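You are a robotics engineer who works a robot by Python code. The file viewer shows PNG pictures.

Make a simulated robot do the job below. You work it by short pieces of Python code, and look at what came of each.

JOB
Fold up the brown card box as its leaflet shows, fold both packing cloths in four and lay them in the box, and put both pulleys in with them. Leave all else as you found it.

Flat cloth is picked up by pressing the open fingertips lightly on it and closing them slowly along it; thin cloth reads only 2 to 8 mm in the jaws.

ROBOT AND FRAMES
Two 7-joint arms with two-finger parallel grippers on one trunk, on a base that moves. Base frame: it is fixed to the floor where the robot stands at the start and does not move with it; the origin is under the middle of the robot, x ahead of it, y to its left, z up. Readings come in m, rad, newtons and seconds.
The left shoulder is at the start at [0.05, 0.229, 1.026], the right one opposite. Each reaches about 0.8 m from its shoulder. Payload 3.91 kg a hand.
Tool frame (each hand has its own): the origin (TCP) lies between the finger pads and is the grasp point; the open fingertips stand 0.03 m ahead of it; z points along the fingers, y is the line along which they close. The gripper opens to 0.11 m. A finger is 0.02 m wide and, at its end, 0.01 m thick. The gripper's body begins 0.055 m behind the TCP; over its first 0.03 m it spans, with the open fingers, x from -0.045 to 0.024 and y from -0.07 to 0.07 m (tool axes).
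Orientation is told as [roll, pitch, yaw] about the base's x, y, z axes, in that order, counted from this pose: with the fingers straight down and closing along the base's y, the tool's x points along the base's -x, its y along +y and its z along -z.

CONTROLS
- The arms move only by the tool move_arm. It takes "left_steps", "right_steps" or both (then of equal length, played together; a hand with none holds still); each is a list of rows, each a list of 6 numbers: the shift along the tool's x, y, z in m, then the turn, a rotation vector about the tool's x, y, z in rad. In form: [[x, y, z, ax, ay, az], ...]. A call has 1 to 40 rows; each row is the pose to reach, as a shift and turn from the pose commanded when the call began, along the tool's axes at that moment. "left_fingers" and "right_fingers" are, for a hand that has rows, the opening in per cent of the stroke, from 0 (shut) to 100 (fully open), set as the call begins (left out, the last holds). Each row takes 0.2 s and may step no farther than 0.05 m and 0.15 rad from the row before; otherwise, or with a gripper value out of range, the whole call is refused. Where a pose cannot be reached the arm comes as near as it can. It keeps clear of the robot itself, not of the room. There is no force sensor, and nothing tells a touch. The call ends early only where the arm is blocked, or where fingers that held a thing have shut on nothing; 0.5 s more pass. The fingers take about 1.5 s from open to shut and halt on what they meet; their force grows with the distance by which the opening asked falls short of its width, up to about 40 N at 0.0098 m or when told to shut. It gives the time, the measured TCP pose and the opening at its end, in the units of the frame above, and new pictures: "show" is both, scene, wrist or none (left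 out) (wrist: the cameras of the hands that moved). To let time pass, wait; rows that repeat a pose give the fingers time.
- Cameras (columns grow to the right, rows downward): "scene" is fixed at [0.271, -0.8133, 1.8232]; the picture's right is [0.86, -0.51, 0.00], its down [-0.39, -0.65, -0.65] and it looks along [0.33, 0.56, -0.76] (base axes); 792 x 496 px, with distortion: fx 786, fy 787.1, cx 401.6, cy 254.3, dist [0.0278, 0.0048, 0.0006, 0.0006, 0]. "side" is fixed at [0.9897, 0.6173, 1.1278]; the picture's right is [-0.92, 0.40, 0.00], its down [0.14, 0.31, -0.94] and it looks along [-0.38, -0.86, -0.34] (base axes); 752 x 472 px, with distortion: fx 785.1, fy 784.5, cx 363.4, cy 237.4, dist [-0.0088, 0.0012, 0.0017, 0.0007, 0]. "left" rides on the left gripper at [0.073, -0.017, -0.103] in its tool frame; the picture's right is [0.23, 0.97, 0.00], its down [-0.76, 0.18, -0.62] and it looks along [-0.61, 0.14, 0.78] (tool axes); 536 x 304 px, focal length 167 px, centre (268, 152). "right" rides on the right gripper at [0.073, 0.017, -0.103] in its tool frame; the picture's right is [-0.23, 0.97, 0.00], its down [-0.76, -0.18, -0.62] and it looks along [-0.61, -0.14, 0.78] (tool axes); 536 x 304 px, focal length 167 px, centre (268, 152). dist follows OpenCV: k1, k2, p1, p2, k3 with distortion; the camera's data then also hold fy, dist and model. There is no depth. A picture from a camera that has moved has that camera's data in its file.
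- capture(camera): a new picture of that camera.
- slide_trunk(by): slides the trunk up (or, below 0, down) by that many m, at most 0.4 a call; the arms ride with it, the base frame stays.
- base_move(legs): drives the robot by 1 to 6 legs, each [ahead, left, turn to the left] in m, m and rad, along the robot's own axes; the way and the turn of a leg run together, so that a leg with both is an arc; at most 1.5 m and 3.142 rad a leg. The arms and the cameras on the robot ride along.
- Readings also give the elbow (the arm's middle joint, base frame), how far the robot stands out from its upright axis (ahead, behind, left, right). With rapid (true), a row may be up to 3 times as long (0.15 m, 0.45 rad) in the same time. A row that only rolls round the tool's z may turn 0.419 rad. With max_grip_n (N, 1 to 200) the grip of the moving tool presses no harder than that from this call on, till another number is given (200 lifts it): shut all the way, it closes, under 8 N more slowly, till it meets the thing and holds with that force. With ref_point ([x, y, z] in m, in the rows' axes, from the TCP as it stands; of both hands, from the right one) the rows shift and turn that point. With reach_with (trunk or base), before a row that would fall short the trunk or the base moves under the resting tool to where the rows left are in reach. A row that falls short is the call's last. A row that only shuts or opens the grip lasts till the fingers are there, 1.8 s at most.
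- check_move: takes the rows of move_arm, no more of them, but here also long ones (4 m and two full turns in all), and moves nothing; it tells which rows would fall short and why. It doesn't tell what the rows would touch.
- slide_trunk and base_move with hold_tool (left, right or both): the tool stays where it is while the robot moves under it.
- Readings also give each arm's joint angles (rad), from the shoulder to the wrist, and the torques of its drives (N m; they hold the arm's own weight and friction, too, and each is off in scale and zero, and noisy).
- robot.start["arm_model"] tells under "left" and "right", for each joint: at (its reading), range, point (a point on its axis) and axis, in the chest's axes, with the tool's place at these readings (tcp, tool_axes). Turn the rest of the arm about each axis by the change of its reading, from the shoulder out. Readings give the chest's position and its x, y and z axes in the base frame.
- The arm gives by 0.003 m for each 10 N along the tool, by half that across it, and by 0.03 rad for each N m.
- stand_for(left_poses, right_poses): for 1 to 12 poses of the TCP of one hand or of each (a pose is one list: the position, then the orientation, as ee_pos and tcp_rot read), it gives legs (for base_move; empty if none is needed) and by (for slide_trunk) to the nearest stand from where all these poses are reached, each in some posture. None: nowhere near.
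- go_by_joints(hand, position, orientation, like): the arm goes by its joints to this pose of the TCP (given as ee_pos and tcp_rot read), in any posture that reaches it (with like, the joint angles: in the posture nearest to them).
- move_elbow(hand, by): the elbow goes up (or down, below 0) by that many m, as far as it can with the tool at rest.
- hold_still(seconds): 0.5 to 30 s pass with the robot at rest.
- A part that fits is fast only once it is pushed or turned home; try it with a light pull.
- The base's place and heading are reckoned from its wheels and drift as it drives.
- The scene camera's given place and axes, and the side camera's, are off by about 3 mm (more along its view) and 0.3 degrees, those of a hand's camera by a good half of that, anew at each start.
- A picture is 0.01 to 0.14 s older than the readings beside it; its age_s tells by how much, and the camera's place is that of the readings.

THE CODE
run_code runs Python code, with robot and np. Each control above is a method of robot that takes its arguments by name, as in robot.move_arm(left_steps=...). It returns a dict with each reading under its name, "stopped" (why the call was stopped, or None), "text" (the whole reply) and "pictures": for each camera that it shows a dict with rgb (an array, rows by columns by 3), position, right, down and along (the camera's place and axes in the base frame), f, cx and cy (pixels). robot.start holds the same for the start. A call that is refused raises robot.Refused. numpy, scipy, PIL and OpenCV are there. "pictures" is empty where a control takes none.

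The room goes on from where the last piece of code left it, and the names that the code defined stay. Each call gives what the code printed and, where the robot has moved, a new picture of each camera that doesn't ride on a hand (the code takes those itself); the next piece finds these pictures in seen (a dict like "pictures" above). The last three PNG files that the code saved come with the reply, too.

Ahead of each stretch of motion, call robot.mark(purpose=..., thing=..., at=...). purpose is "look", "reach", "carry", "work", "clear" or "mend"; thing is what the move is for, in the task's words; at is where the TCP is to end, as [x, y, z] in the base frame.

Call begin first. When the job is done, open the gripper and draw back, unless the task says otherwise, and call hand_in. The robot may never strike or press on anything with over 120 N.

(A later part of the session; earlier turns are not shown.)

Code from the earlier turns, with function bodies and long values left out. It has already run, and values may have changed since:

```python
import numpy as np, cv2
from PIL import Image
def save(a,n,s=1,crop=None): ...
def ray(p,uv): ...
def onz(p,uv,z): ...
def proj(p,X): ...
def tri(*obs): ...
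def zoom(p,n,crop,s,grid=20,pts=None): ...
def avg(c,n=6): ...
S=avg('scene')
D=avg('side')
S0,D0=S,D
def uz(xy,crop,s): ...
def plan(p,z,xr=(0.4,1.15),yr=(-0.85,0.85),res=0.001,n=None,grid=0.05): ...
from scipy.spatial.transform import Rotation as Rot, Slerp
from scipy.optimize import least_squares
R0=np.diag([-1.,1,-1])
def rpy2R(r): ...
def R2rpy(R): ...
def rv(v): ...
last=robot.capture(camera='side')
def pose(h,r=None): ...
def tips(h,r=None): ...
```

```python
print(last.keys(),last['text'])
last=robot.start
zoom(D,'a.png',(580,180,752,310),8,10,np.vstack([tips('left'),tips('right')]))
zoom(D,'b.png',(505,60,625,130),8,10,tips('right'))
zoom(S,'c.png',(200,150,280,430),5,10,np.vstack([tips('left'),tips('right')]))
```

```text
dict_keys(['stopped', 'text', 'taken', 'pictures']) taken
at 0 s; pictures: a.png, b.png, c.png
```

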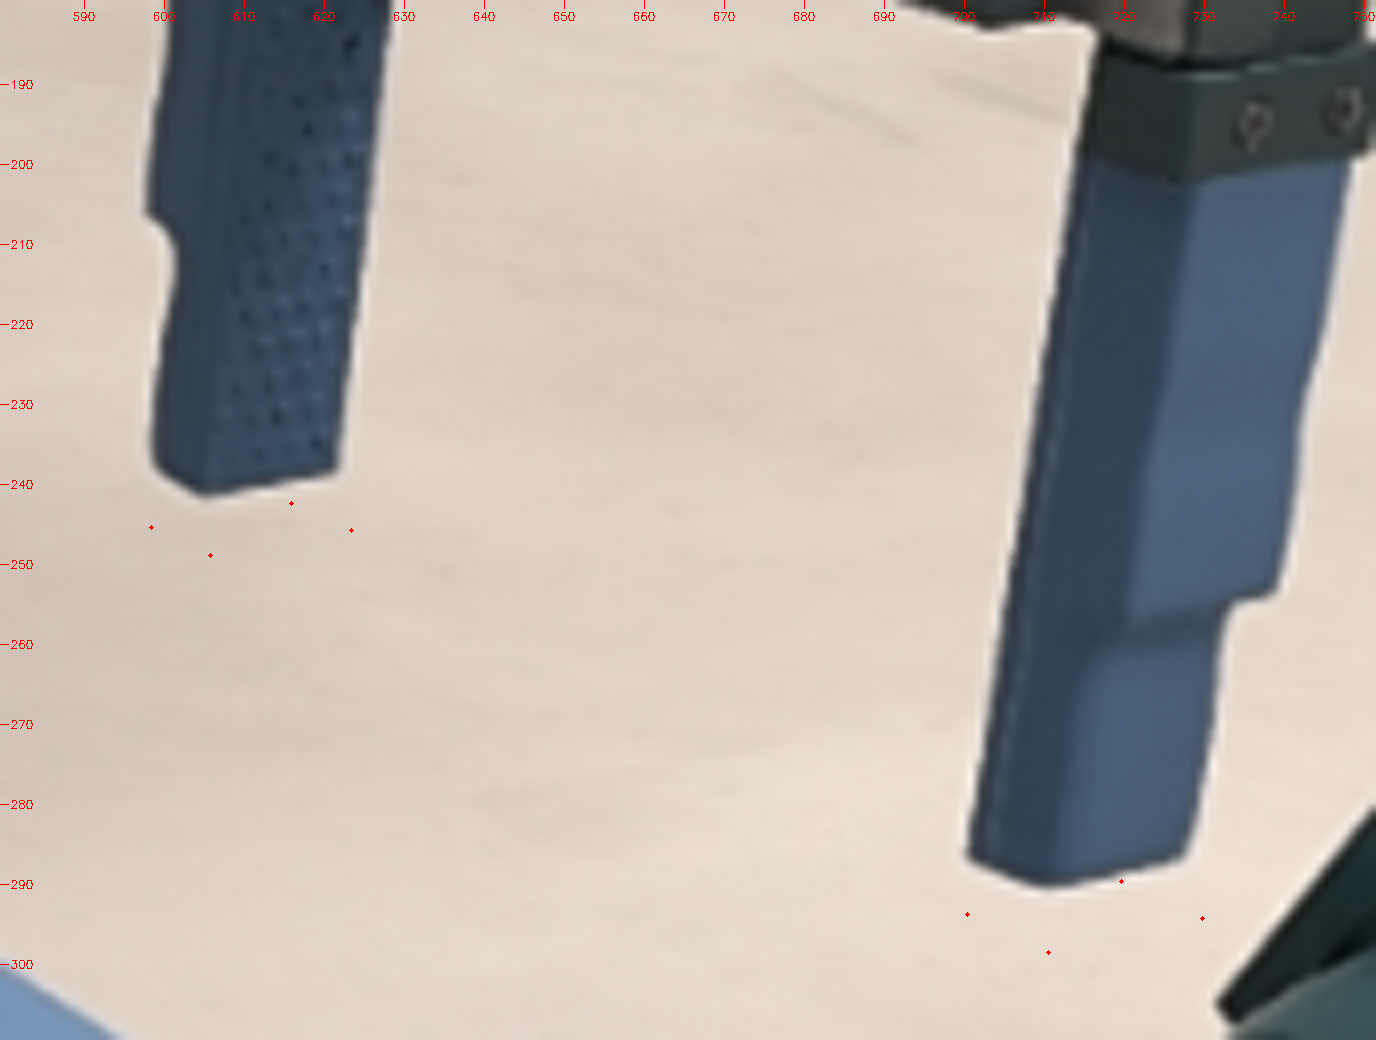

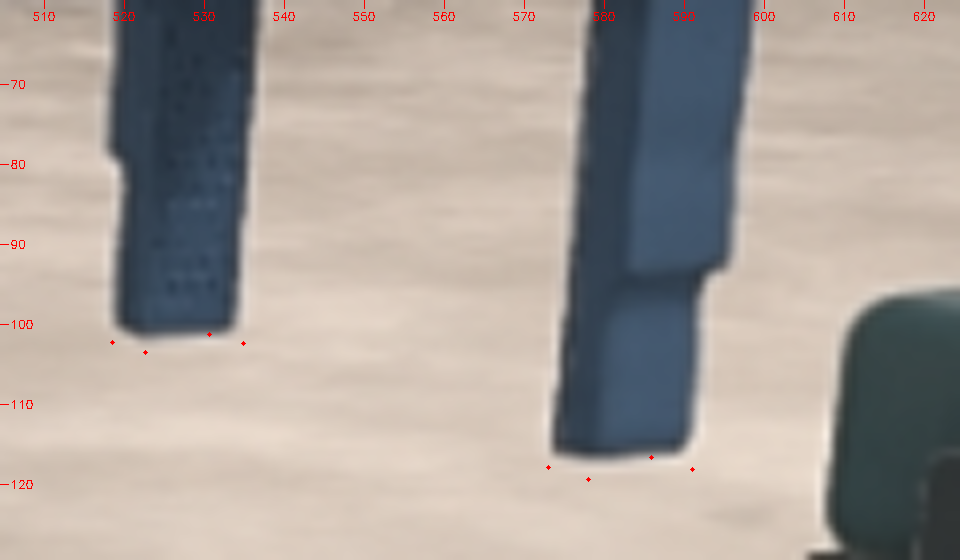

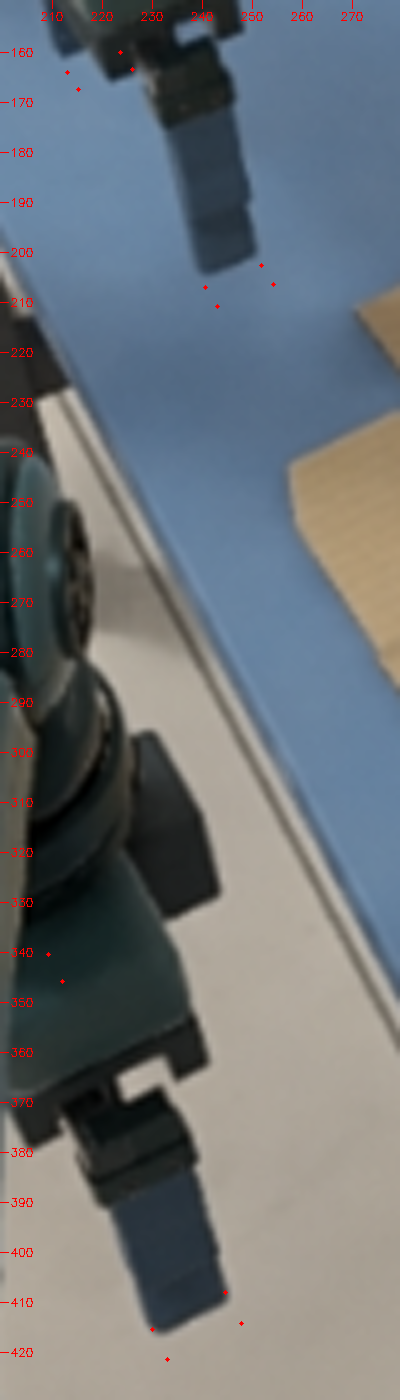

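```python
AM=robot.start['arm_model']
def fk(h,q,full=False):
    m=AM[h];R=np.eye(3);t=np.zeros(3);pts=[];axs=[]
    for i in range(7):
        a=np.array(m['axis'][i]);a=a/np.linalg.norm(a);p=np.array(m['point'][i])
        pts.append(R@p+t);axs.append(R@a)
        Ri=rv(a*(q[i]-m['at'][i]));t=R@(p-Ri@p)+t;R=R@Ri
    P_=R@np.array(m['tcp'])+t;RT=R@np.array(m['tool_axes']).T
    return (P_,RT,np.array(pts),np.array(axs)) if full else (P_,RT)
def chest(r=None):
    r=r or last
    return np.array(r['chest position']),np.array(r['chest axes']).T
def ik(h,p,R,q0,ch=None):
    c,A=ch or chest()
    pl=A.T@(p-c);Rl=A.T@R;rg=np.array(AM[h]['range']);q0=np.clip(q0,rg[:,0]+.021,rg[:,1]-.021)
    def f(q):
        a,b=fk(h,q);return np.r_[(a-pl)*10,Rot.from_matrix(b@Rl.T).as_rotvec()*2,0.01*(q-q0)]
    s=least_squares(f,q0,bounds=(rg[:,0]+.02,rg[:,1]-.02));return s.x,np.linalg.norm(s.fun[:3])/10,np.linalg.norm(s.fun[3:6])/2
def jac(h,r=None):
    r=r or last
    c,A=chest(r);p,R,pts,ax=fk(h,np.array(r[h+'_joint angles']),True)
    return np.vstack([A@np.cross(ax,p-pts).T,A@ax.T])
def wrench(h,r1,r0):
    dt=np.array(r1[h+'_joint torques'])-np.array(r0[h+'_joint torques'])
    J=jac(h,r1); return np.linalg.lstsq(J[:3].T,dt,rcond=None)[0].round(1),dt.round(2)
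CMD={h:pose(h,robot.start) for h in('left','right')}
def sync(h=None):
    for k in ([h] if h else ['left','right']): CMD[k]=pose(k)
def show(r=None,hs=('left','right')):
    r=r or last
    print('t',r['t'],'stopped',r['stopped'])
    for h in hs:
        p,R=pose(h,r)
        print(' ',h,p,'err mm',((p-CMD[h][0])*1000).round(1),'rot err',Rot.from_matrix(R@CMD[h][1].T).as_rotvec().round(3),'w',r[h+'_gripper_width'],'\n     q',r[h+'_joint angles'],'tq',r[h+'_joint torques'],'elb',r[h+'_elbow'])
def dense(start,wps,v=0.04,w=0.12,n=None,ease=True,blend=0.0):
    # rows along a polyline of poses; v, w: largest step a row
    P_=[start]+list(wps);L=[0]
    for a,b in zip(P_[:-1],P_[1:]):
        L.append(L[-1]+max(np.linalg.norm(b[0]-a[0])/v,np.linalg.norm(Rot.from_matrix(b[1]@a[1].T).as_rotvec())/w,1e-6))
    L=np.array(L)
    if n is None: n=max(1,int(np.ceil(L[-1]*(1.2 if ease and L[-1]>3 else 1)-1e-6)))
    s=np.arange(1,n+1)/n
    if ease and n>3:
        ww=np.minimum(1,np.minimum(np.arange(n)+1,n-np.arange(n))/ (1+0.12*n)); s=np.cumsum(ww)/ww.sum()
    sl=Slerp(L,Rot.from_matrix([p[1] for p in P_]));X=np.array([p[0] for p in P_])
    return [(np.array([np.interp(t,L,X[:,k]) for k in range(3)]),sl(min(t,L[-1])).as_matrix()) for t in s*L[-1]]
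def torows(h,ps):
    p0,Rr=CMD[h]
    return [[float(x) for x in np.r_[Rr.T@(p-p0),Rot.from_matrix(Rr.T@R).as_rotvec()]] for p,R in ps]
LOG=[]
def play(L=None,R=None,lf=None,rf=None,quiet=False,**kw):
    global last
    d={'left':L,'right':R};n=max(len(x) for x in d.values() if x);a={}
    for h,f in(('left',lf),('right',rf)):
        if d[h] is None and f is not None: d[h]=[CMD[h]]
        if d[h]:
            d[h]=list(d[h])+[d[h][-1]]*(n-len(d[h]));a[h+'_steps']=torows(h,d[h])
            if f is not None:a[h+'_fingers']=float(f)
    r=robot.move_arm(**a,**kw);last=r;LOG.append(r)
    for h in d:
        if d[h]: CMD[h]=d[h][-1]
    if r['stopped']: print('STOPPED',r['text'])
    elif not quiet: show(r,[h for h in d if d[h]])
    return r
def go(L=None,R=None,lf=None,rf=None,v=0.04,w=0.12,hold=0,**kw):
    d={'left':L,'right':R};n=max(len(dense(CMD[h],d[h],v,w)) for h in d if d[h])
    o={h:(dense(CMD[h],d[h],v,w,n) if d[h] else None) for h in d}
    for h in o:
        if o[h]: o[h]+= [o[h][-1]]*hold
    return play(o['left'],o['right'],lf,rf,**kw)
def check(L=None,R=None):
    a={}
    if L:a['left_steps']=torows('left',L)
    if R:a['right_steps']=torows('right',R)
    print(robot.check_move(**a)['text'])
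def pct(w): return float(np.clip(w/0.11*100,0,100))
deg=np.pi/180
# box frame
BX=dict(c=np.array([0.6876,-0.1196,0.]),yaw=4.9*deg)
def B(u,v,z): return BX['c']+rv([0,0,BX['yaw']])@np.array([u,v,z])
def BR(yaw=0,ru=0,rvv=0):
    return rv([0,0,BX['yaw']])@rv([ru*deg,0,0])@rv([0,rvv*deg,0])@rv([0,0,yaw*deg])@R0
ch=(np.array([0.22,-0.13,1.026]),np.eye(3))
for h,nm,p,R in [('left','near',B(-.13,.07,.81),BR(-90,0,-5)),('left','far',B(.13,.07,.81),BR(-90,0,5)),('left','end',B(0,.25,.81),BR(0,-30)),('left','end0',B(0,.137,.84),BR(0)),('left','hold',B(0,.03,.81),BR(0)),
   ('right','hold',B(0,-.08,.81),BR(0)),('right','end',B(0,-.25,.81),BR(0,30)),('left','near30',B(-.13,.07,.81),BR(-90,0,-30)),('left','near-30',B(-.08,.07,.81),BR(-90,0,30))]:
    q,e,er=ik(h,p,R,np.array(robot.start[h+'_joint angles']),ch);print(h,nm,q.round(2),round(e,4),round(er,3),(fk(h,q,True)[2][3]+ch[0]).round(2))
```

```text
left near [ 1.59  0.52 -1.69  2.2   1.44 -1.49  0.2 ] 0.0 0.0 [0.55 0.24 1.03]
left far [ 1.53  0.17 -1.6   0.83  1.62 -1.59 -0.83] 0.0 0.0 [0.58 0.13 1.01]
left end [ 1.41  1.19 -1.53  1.8   1.92 -1.16  0.59] 0.0 0.0 [0.4  0.38 1.01]
left end0 [ 1.61  0.67 -1.6   1.78  1.6  -1.55  1.2 ] 0.0 0.0 [0.52 0.28 1.03]
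left hold [ 1.55  0.35 -1.63  1.59  1.55 -1.51  1.32] 0.0 0.0 [0.57 0.19 1.02]
right hold [ 1.71  0.4  -1.83  1.6  -1.45  1.36 -2.06] 0.0 0.0 [ 0.56 -0.46  1.06]
right end [ 1.56  0.99 -1.71  1.56 -1.08  1.2  -2.79] 0.0 0.0 [ 0.46 -0.61  1.02]
left near30 [ 1.7   0.39 -1.9   2.41  1.   -1.58  0.59] 0.0 0.0 [0.56 0.2  1.06]
left near-30 [ 1.37  0.45 -1.47  1.6   1.89 -1.76 -0.29] 0.0 0.0 [0.55 0.22 0.97]
at 0 s; pictures: none, as the robot has not moved
```

```python
robot.mark(purpose='reach',thing='brown card box',at=[0.74,0.03,0.911])
last=robot.base_move(legs=[[0.223,-0.125,0.0]]);sync();print(last['text'])
Lc=avg('left',4);Rc=avg('right',4)
save(Lc['rgb'],'l.png',2);save(Rc['rgb'],'r.png',2)
```

```text
t: 2.1
left_ee_pos: [0.737, 0.0309, 0.911]
left_tcp_rot: [0.007, 0.002, 0.005]
left_gripper_width: 0.1099
left_joint angles: [1.716, 0.567, -1.552, 1.471, 1.681, -1.686, 0.913]
left_joint torques: [13.33, 0.34, 6.16, -0.38, 0.1, 0.0, 0.02]
left_elbow: [0.5379, 0.2519, 1.0659]
right_ee_pos: [0.5686, -0.3533, 0.9662]
right_tcp_rot: [-0.002, 0.004, 0.003]
right_gripper_width: 0.1099
right_joint angles: [2.101, 1.038, -1.707, 2.154, -1.168, 1.695, -2.019]
right_joint torques: [9.78, -2.55, 3.36, -2.15, 0.02, 0.0, -0.07]
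right_elbow: [0.4241, -0.613, 1.1119]
trunk travel left (down, up): [-0.246, 0.257]
robot x, y, heading: [0.2211, -0.1245, 0.005]
stands out: [0.56, 0.3, 0.44, 0.55]
chest position: [0.2206, -0.1278, 1.0262]
chest axes: [[1.0, 0.0046, -0.0002], [-0.0046, 1.0, 0.0], [0.0002, 0.0, 1.0]]
at 2 s; pictures: scene, side, l.png, r.png
```

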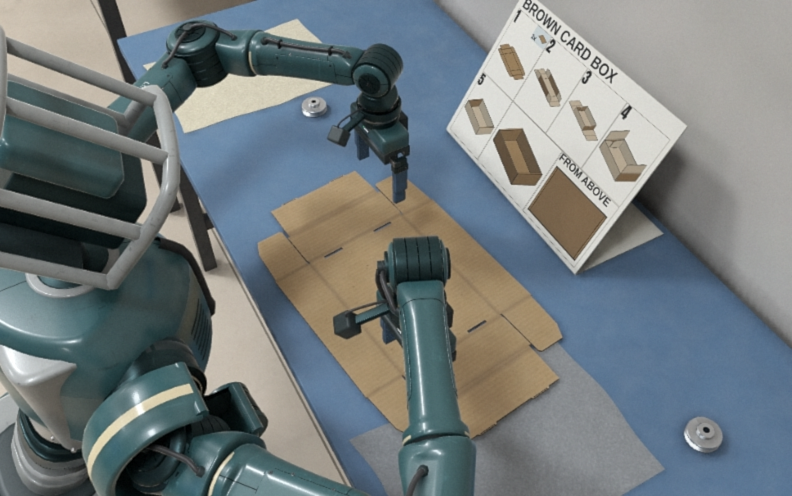

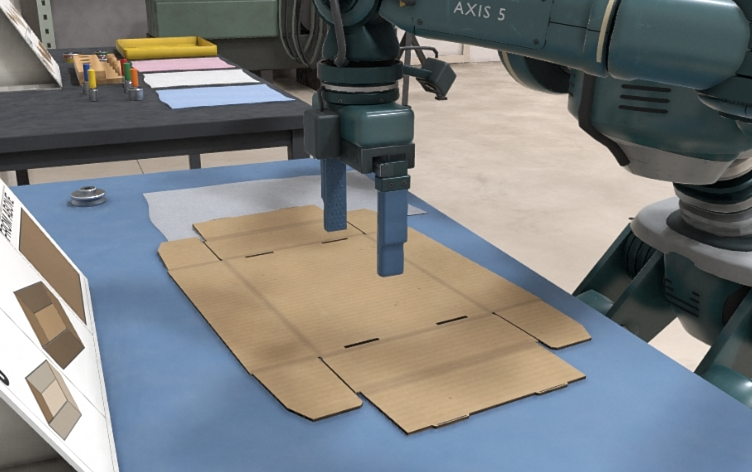

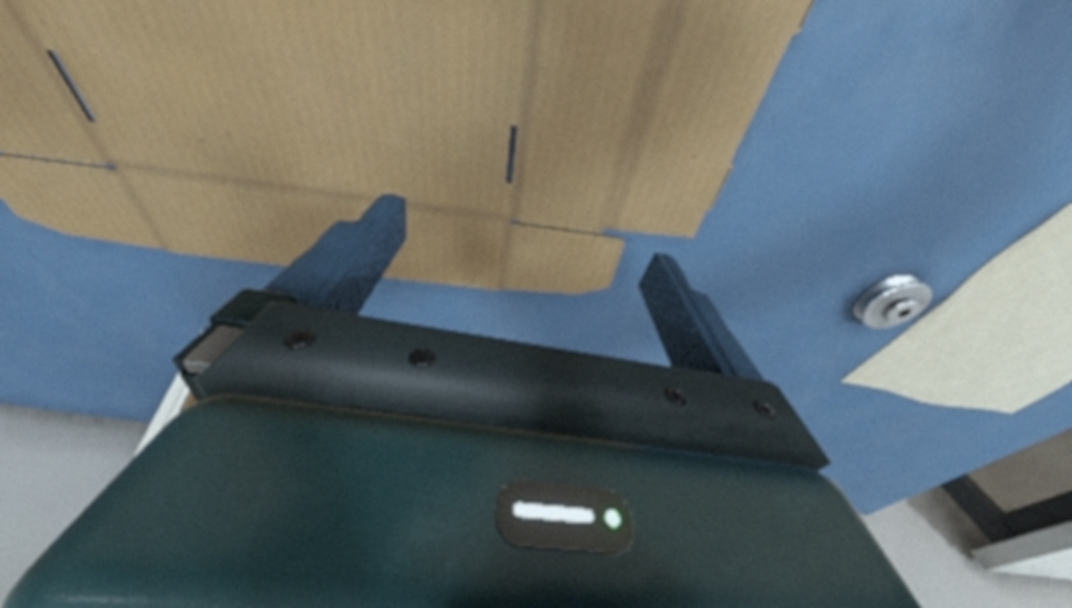

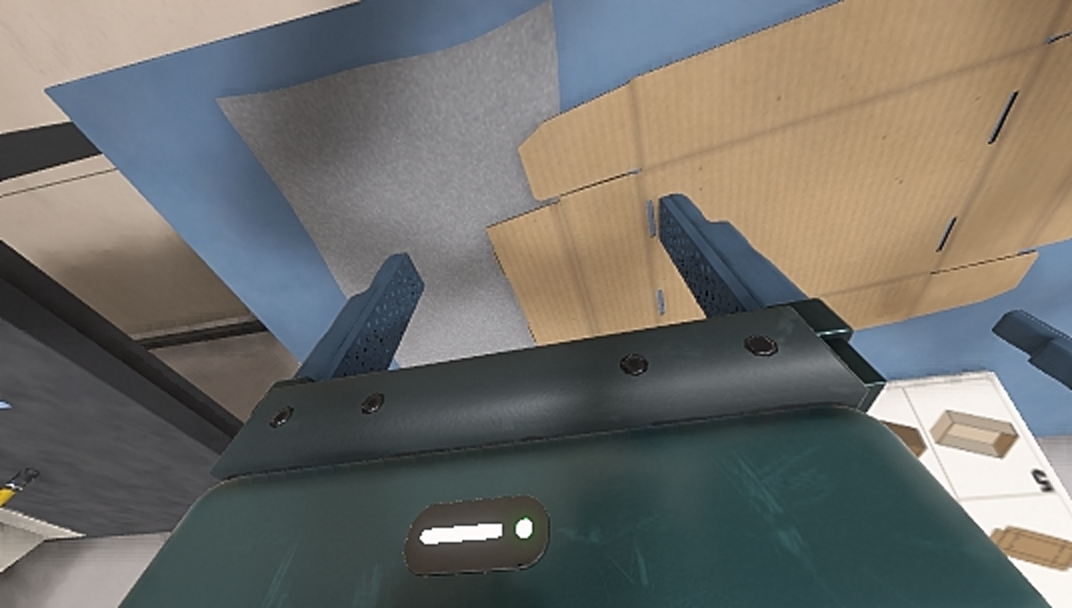

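```python
def inbox(p):
    q=dict(p);A=rv([0,0,BX['yaw']]).T
    q['position']=A@(np.array(p['position'])-BX['c'])
    for k in('right','down','along'):q[k]=A@np.array(p[k])
    return q
BX=dict(c=np.array([0.6868,-0.1189,0.]),yaw=5.0*deg)
plan(inbox(S0),0.788,(-0.18,0.18),(-0.31,0.31),0.0004,'a.png',0.02)
plan(inbox(Lc),0.783,(-0.18,0.18),(-0.31,0.31),0.0004,'b.png',0.02)
plan(inbox(Rc),0.785,(-0.18,0.18),(-0.31,0.31),0.0004,'c.png',0.02);
```

```text
at 2 s; pictures: a.png, b.png, c.png
```

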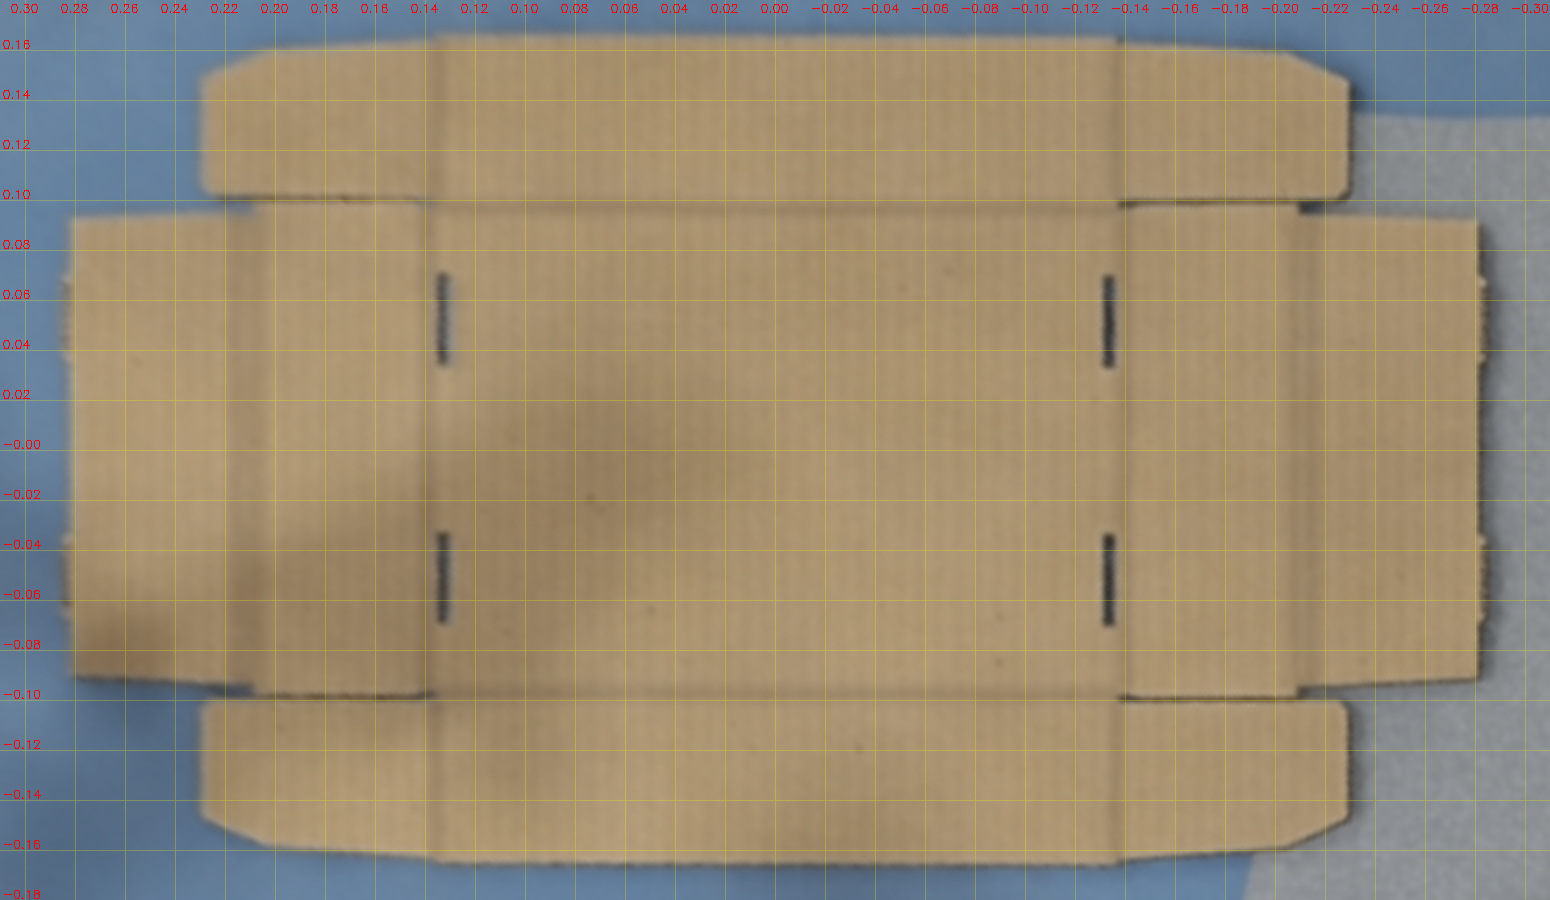

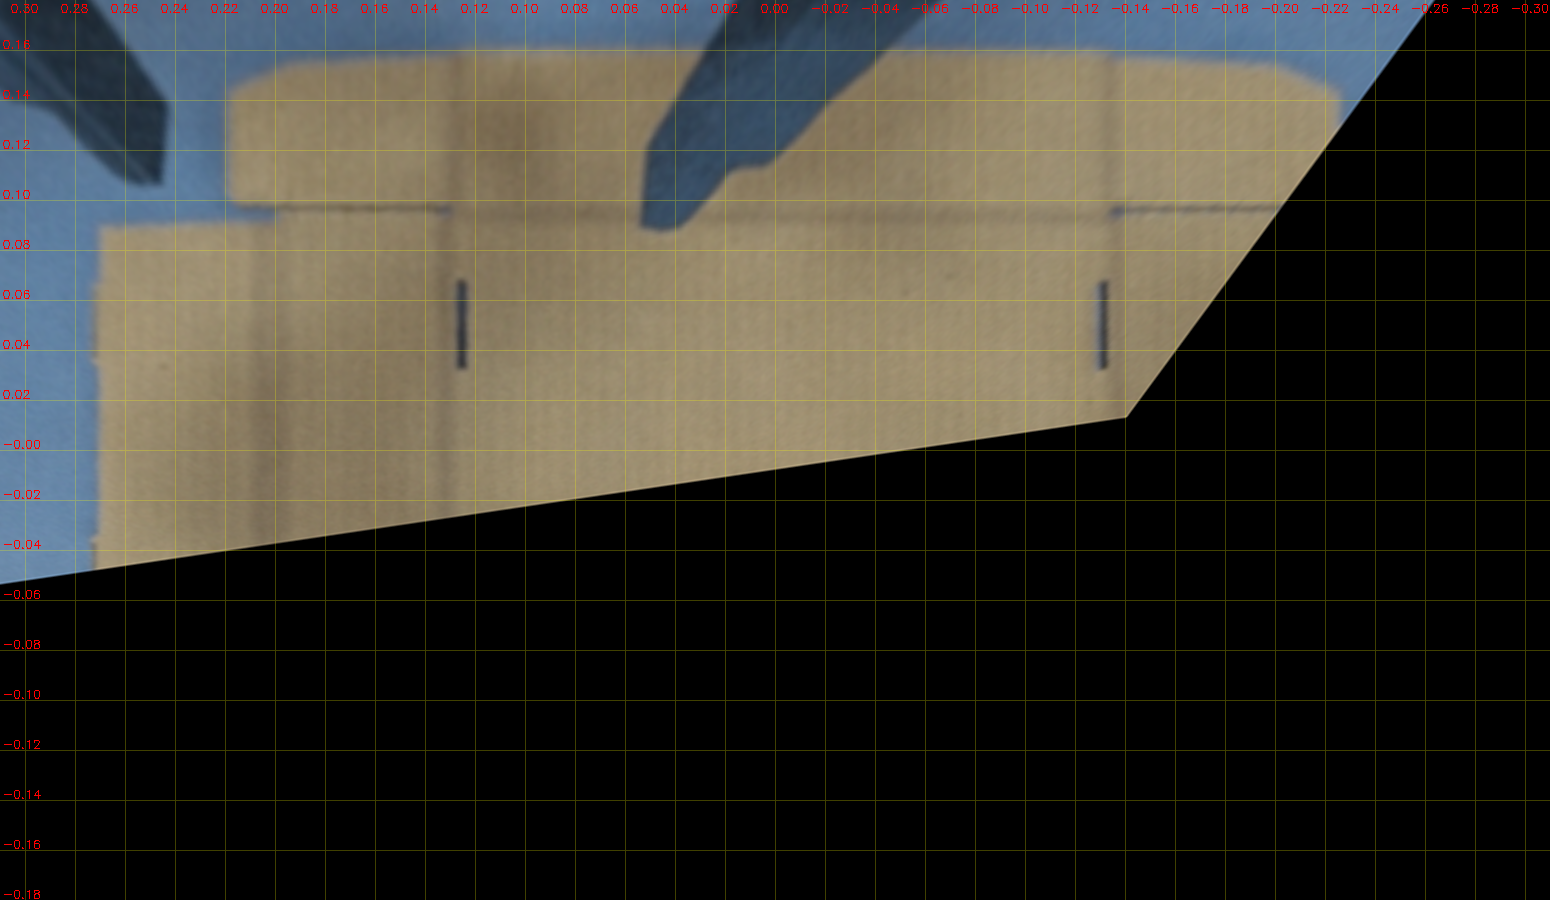

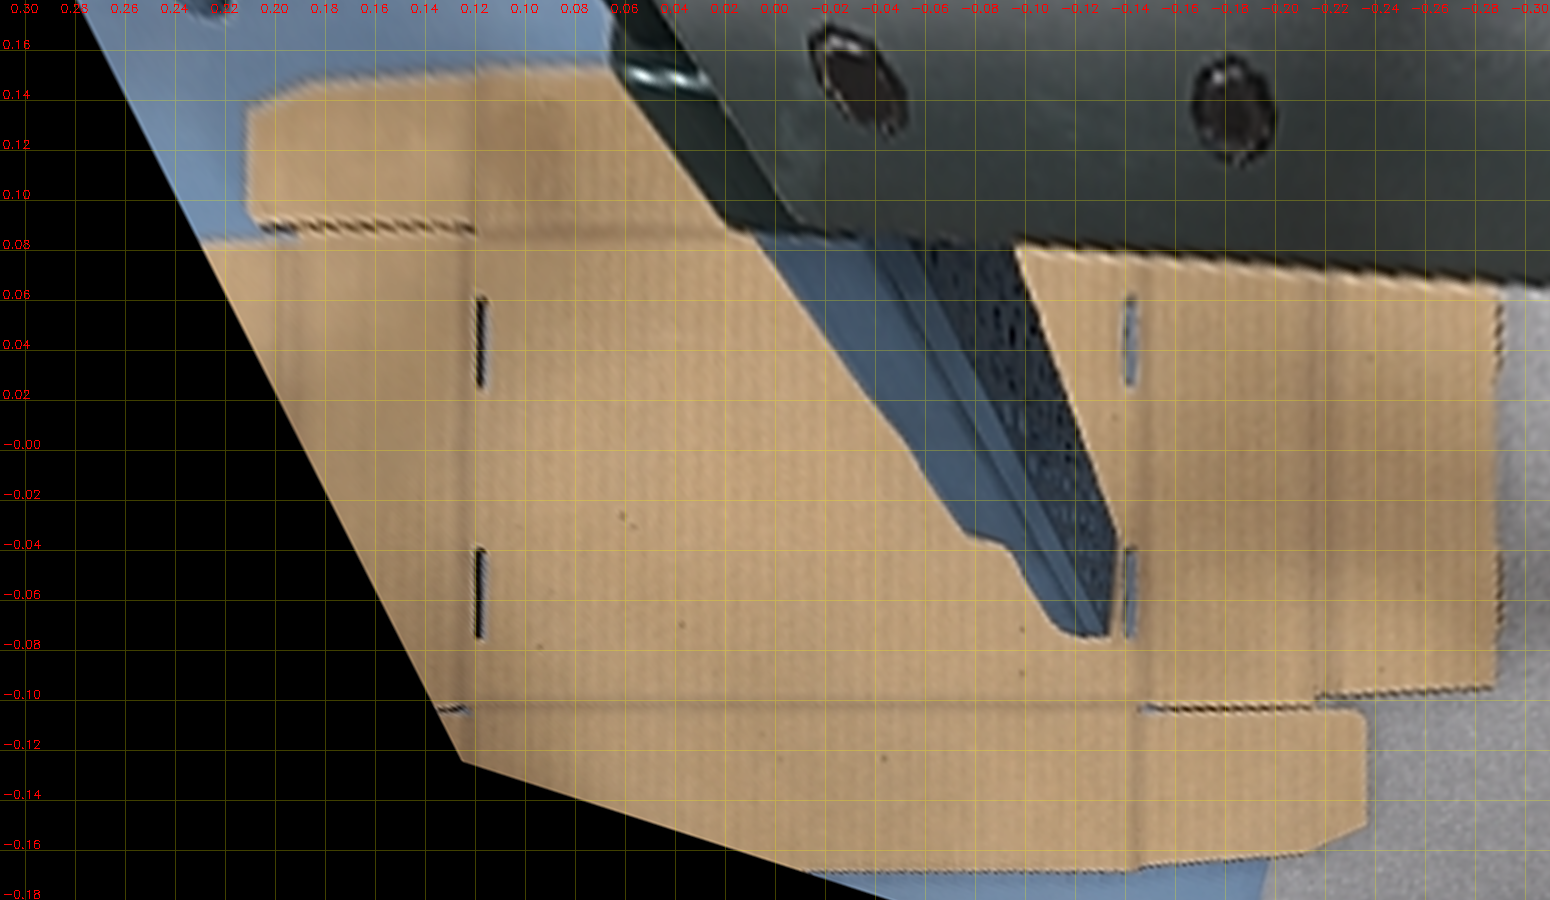

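```python
BX=dict(c=np.array([0.6872,-0.1267,0.]),yaw=5.0*deg)
def tipTCP(pt,R,y=0,x=0,z=0.03): return np.array(pt)-R@np.array([x,y,z])
RL=BR(-90,0,-5)
pL=tipTCP(B(-0.173,0.085,0.792),RL,-0.05)
pR=B(0,-0.055,0.825)
check([(pL,RL)],[(pR,BR(0))])
robot.mark(purpose='reach',thing='brown card box',at=[float(x) for x in pL])
go(L=[(pL+[0,0,0.03],RL),(pL,RL)],R=[(pR+[0,0,0.04],BR(0)),(pR,BR(0))],lf=pct(0.10),rf=100,w=0.125)
def hands(n=4,s=2,hs=('left','right')):
    global Lc,Rc
    if 'left' in hs: Lc=avg('left',n);save(Lc['rgb'],'l.png',s)
    if 'right' in hs: Rc=avg('right',n);save(Rc['rgb'],'r.png',s)
hands()
```

```text
every row is in reach
t 5.6 stopped None
  left [ 0.5544 -0.0533  0.8258] err mm [-0.1 -0.3 -0.4] rot err [ 0.003  0.001 -0.003] w 0.0999 
     q [1.588, 0.541, -1.628, 2.208, 1.468, -1.541, 0.178] tq [10.12, -0.38, 5.27, 0.67, -0.05, -0.01, 0.04] elb [0.5449, 0.245, 1.0299]
  right [ 0.6922 -0.1811  0.8252] err mm [0.2 0.4 0.2] rot err [-0.002 -0.002  0.004] w 0.1099 
     q [1.744, 0.365, -1.833, 1.593, -1.415, 1.37, -2.035] tq [14.63, -0.41, 4.0, -1.28, -0.06, -0.13, -0.04] elb [0.5651, -0.4481, 1.0721]
at 6 s; pictures: scene, side, l.png, r.png
```

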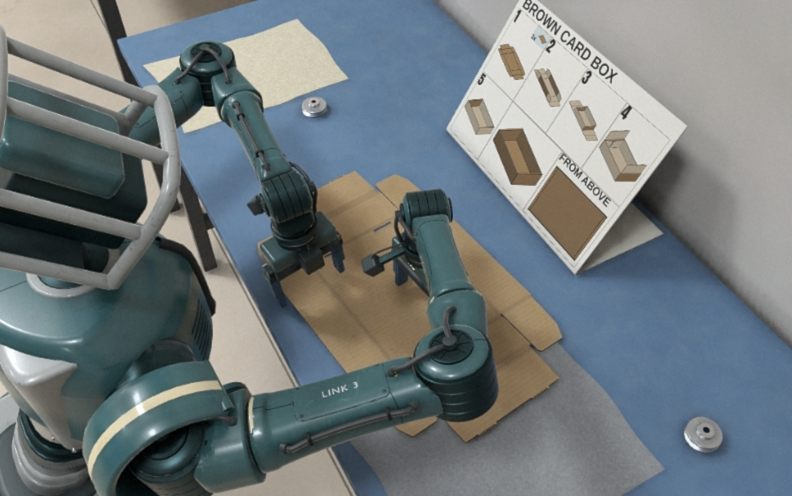

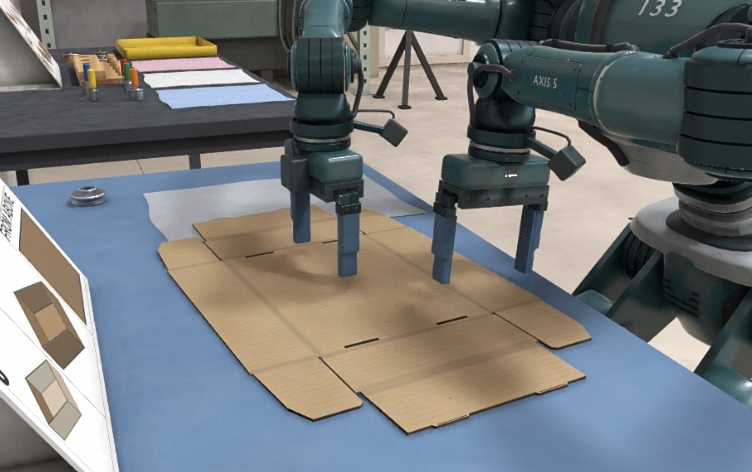

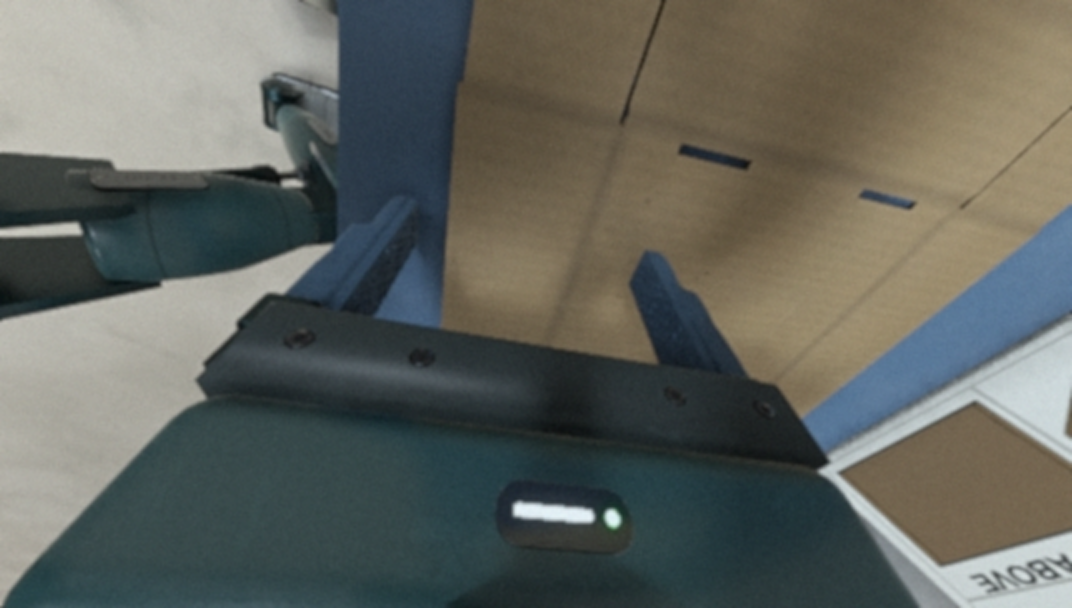

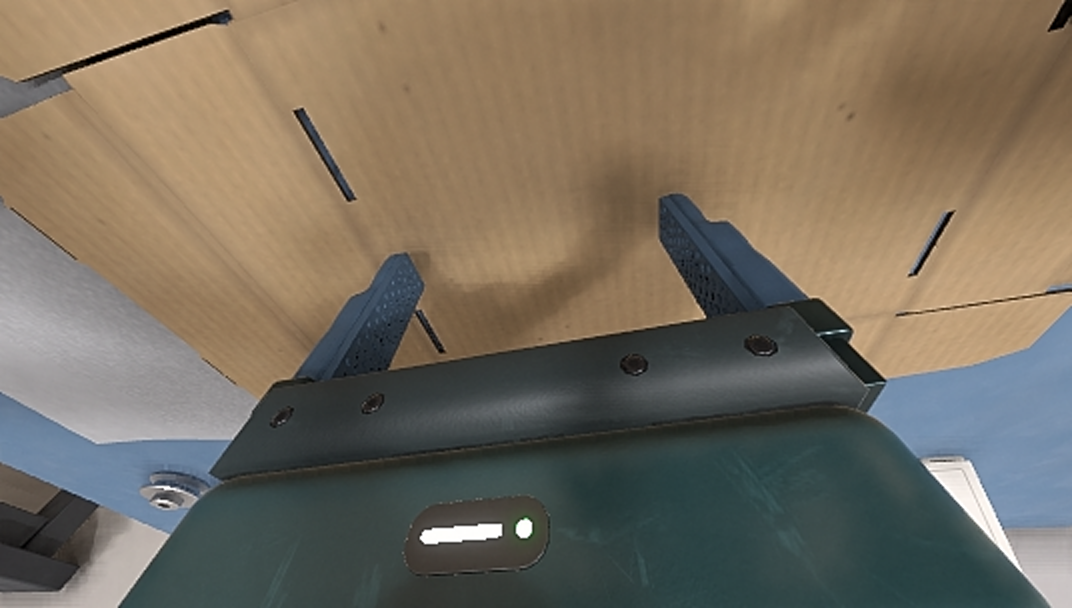

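```python
def u2(xy,s=2): return ((xy[0]+.5)/s-.5,(xy[1]+.5)/s-.5)
def fitbox(p,pairs,s=2,z0=0.78):
    def f(x):
        X=[np.array([x[0],x[1],x[2]])+rv([0,0,x[3]])@np.array([m[0],m[1],m[2] if len(m)>2 else 0]) for m,_ in pairs]
        return (proj(p,X)-np.array([u2(q,s) for _,q in pairs])).ravel()
    r=least_squares(f,[BX['c'][0],BX['c'][1],z0,BX['yaw']]);print(r.x[:3].round(4),'yaw',(r.x[3]/deg).round(2),'res',r.fun.round(1));return r.x
fitbox(Lc,[((-.07,.133),(680,150)),((-.034,.133),(749,164)),((.034,.133),(861,194)),((.07,.133),(913,204)),((-.0985,.136),(623,124)),((.099,.136),(961,208)),((-.1657,.137),(458,82))])
fitbox(Rc,[((-.07,-.133),(298,109)),((-.034,-.133),(351,199)),((.034,-.133),(419,310)),((.07,-.133),(442,351)),((.034,.133),(951,211)),((.07,.133),(913,275)),((-.0985,-.136),(229,16))])
D=avg('side');zoom(D,'a.png',(270,200,560,300),5,10,np.vstack([tips('left'),tips('right')]))
```

```text
[ 0.6889 -0.126   0.7777] yaw 5.16 res [-0.2 -1.1 -0.3  0.3  0.4 -1.   0.8  0.4 -0.2  0.9 -0.7  0.6  0.2 -0. ]
[ 0.6844 -0.1271  0.7812] yaw 5.23 res [-0.7 -0.1 -0.6 -0.5 -1.   0.5  0.   1.1 -0.4 -0.2  0.6 -0.3  1.5 -0.1]
at 6 s; pictures: a.png
```

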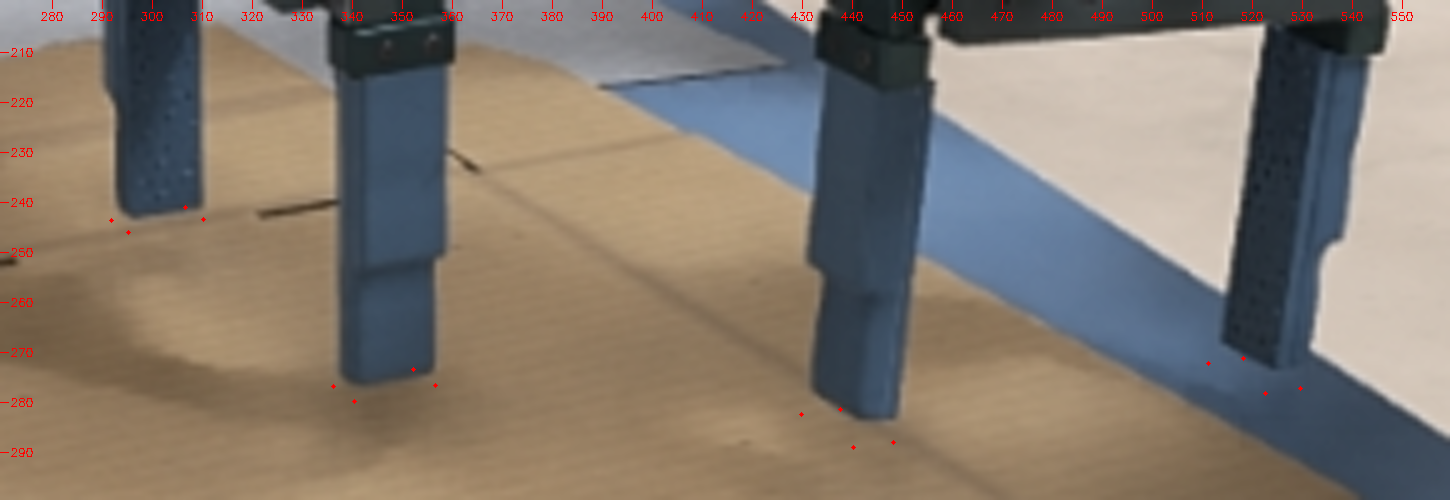

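```python
r_free=last
pL=tipTCP(B(-0.173,0.085,0.7745),RL,-0.05);pR=B(0,-0.055,0.806)
robot.mark(purpose='reach',thing='brown card box',at=[float(x) for x in pL])
go(L=[(pL,RL)],R=[(pR,BR(0))],v=0.006)
for h in('left','right'):print(wrench(h,last,r_free))
hands()
D=avg('side');zoom(D,'a.png',(270,210,560,310),5,10,np.vstack([tips('left'),tips('right')]))
```

```text
t 6.8 stopped None
  left [ 0.5543 -0.0536  0.8126] err mm [-0.2 -0.6  3.9] rot err [ 0.     0.008 -0.005] w 0.0999 
     q [1.559, 0.541, -1.649, 2.196, 1.436, -1.524, 0.169] tq [7.74, 0.73, 3.1, 0.38, -0.32, 0.2, -0.03] elb [0.5451, 0.245, 1.0211]
  right [ 0.692  -0.1811  0.8128] err mm [0.  0.4 6.8] rot err [ 0.002 -0.002  0.003] w 0.1099 
     q [1.717, 0.361, -1.841, 1.587, -1.435, 1.351, -2.037] tq [10.54, -0.7, 1.63, -1.4, -0.33, -0.67, -0.09] elb [0.5669, -0.4471, 1.065]
(array([ 1.2,  1.4, -8.3]), array([-2.38,  1.11, -2.17, -0.29, -0.27,  0.21, -0.07]))
(array([  2.5,   1.8, -10.4]), array([-4.09, -0.29, -2.37, -0.12, -0.27, -0.54, -0.05]))
at 7 s; pictures: scene, side, l.png, r.png, a.png
```

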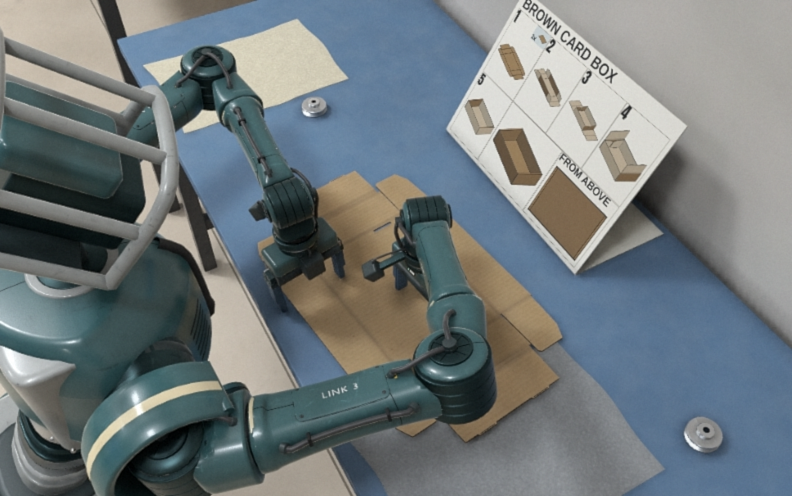

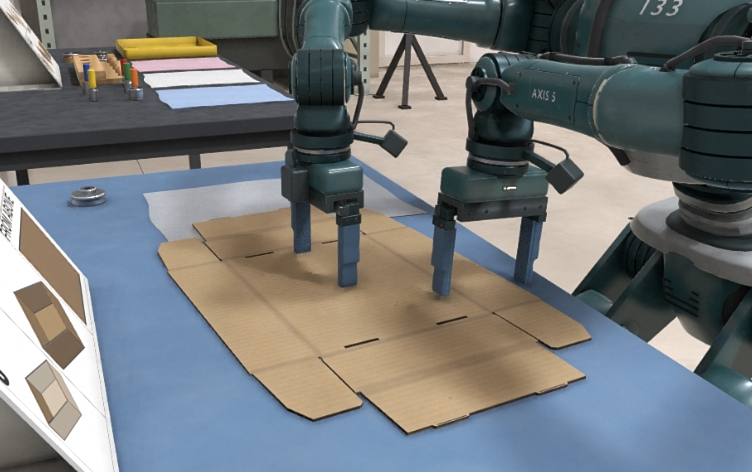

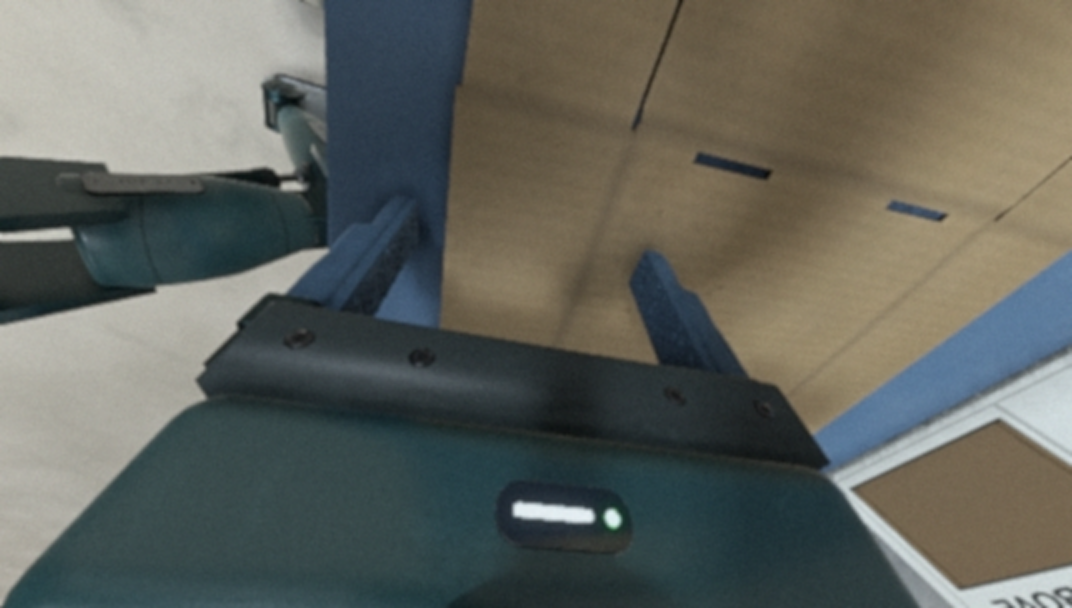

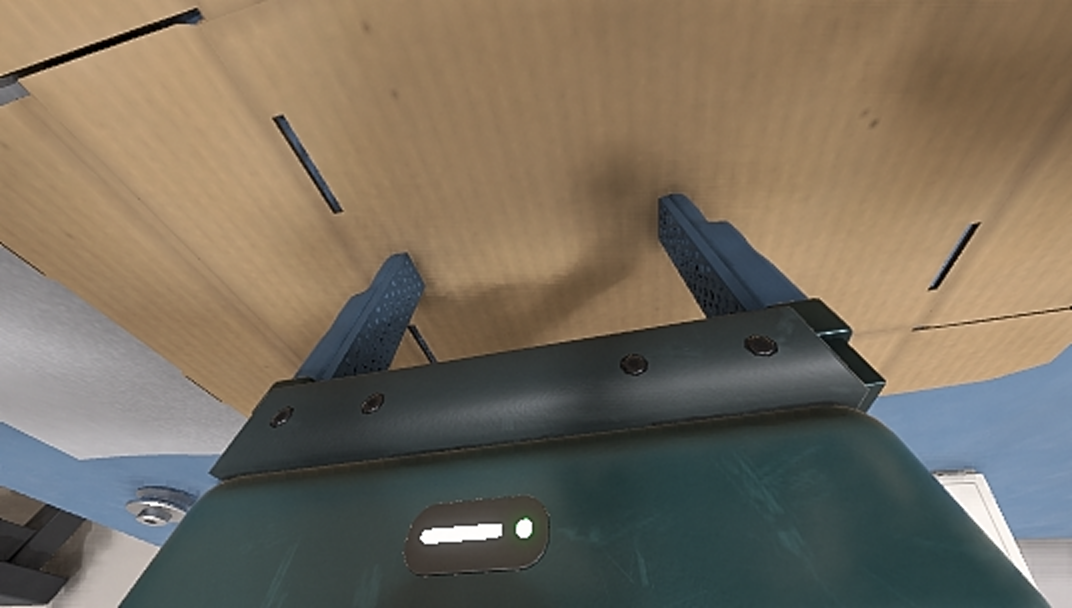

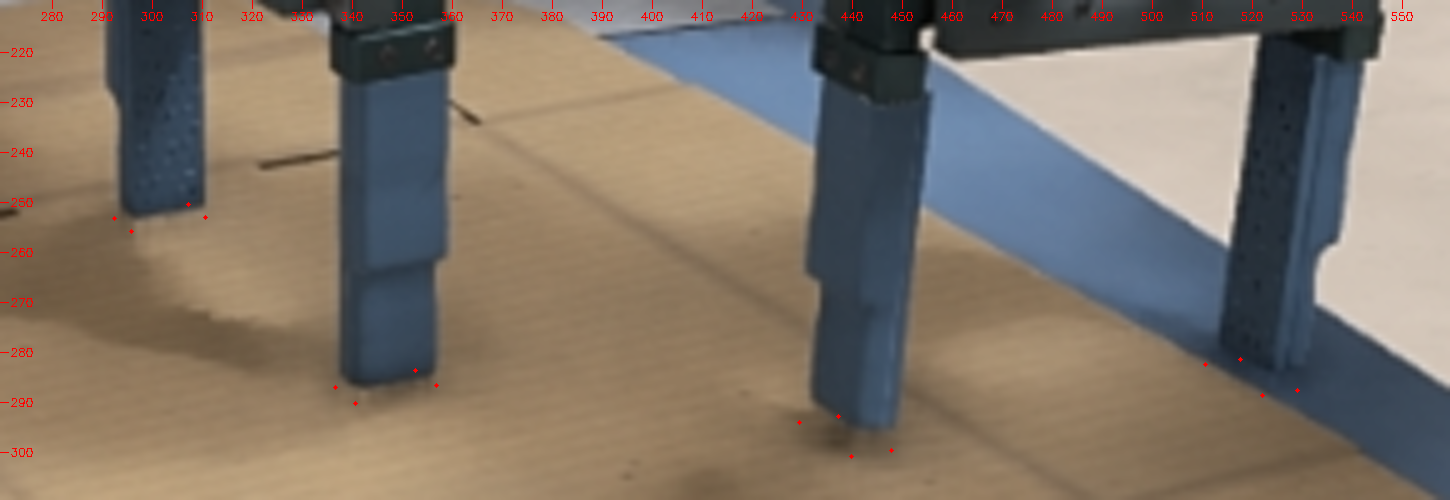

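```python
ZT={'left':0.778,'right':0.780}
RL=BR(-90,0,-3)
pL=tipTCP(B(-0.175,0.085,0.7774),RL,-0.052)
robot.mark(purpose='work',thing='brown card box',at=[float(x) for x in pL])
play(L=[(pL,RL)]*4,R=[(B(0,-0.055,0.803),BR(0))],lf=None)
r_a=last
play(L=[(pL,RL)]*3,lf=0,max_grip_n=6)
print(last['text'])
for h in('left','right'):print(wrench(h,last,r_free))
hands()
```

```text
t 8.2 stopped None
  left [ 0.5555 -0.0531  0.8109] err mm [-0.1 -0.2  0.8] rot err [-0.002  0.    -0.005] w 0.1003 
     q [1.55, 0.546, -1.644, 2.178, 1.457, -1.517, 0.143] tq [9.0, 1.22, 4.18, 0.42, -0.27, -0.07, -0.12] elb [0.544, 0.2469, 1.019]
  right [ 0.6921 -0.181   0.8128] err mm [0.1 0.5 9.8] rot err [ 0.002 -0.002  0.003] w 0.1099 
     q [1.717, 0.361, -1.841, 1.585, -1.433, 1.351, -2.039] tq [7.78, -1.07, 0.72, -1.43, -0.56, -1.23, -0.05] elb [0.567, -0.4469, 1.0642]
t 13.8 stopped None
  left [ 0.5531 -0.0521  0.8098] err mm [-2.5  0.8 -0.3] rot err [ 0.004  0.011 -0.005] w 0.0496 
     q [1.546, 0.546, -1.644, 2.178, 1.464, -1.522, 0.143] tq [11.63, 1.51, 6.08, -1.77, -1.82, 0.32, 0.17] elb [0.5439, 0.2472, 1.0179]
t: 13.8
left_ee_pos: [0.5531, -0.0521, 0.8098]
left_tcp_rot: [0.042, 0.005, -1.489]
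left_gripper_width: 0.0496
left_joint angles: [1.546, 0.546, -1.644, 2.178, 1.464, -1.522, 0.143]
left_joint torques: [11.63, 1.51, 6.08, -1.77, -1.82, 0.32, 0.17]
left_elbow: [0.5439, 0.2472, 1.0179]
right_ee_pos: [0.6945, -0.1809, 0.8128]
right_tcp_rot: [0.002, -0.01, 0.086]
right_gripper_width: 0.1099
right_joint angles: [1.717, 0.361, -1.841, 1.583, -1.442, 1.347, -2.032]
right_joint torques: [6.33, -1.67, 0.53, 1.34, 0.38, -0.27, -0.12]
right_elbow: [0.567, -0.4469, 1.0642]
left joints allow a turn about the tool's z of: [3.142, -2.793]
trunk travel left (down, up): [-0.246, 0.257]
robot x, y, heading: [0.2216, -0.1248, 0.005]
stands out: [0.52, 0.3, 0.43, 0.39]
chest position: [0.2195, -0.1279, 1.0263]
chest axes: [[1.0, 0.0046, 0.002], [-0.0046, 1.0, -0.0001], [-0.002, 0.0001, 1.0]]
(array([ 8.6,  0.5, -0.8]), array([ 1.51,  1.89,  0.81, -2.44, -1.77,  0.33,  0.13]))
(array([ -4.2,   2.2, -15.6]), array([-8.3 , -1.26, -3.47,  2.62,  0.44, -0.14, -0.08]))
at 16 s; pictures: scene, side, l.png, r.png
```

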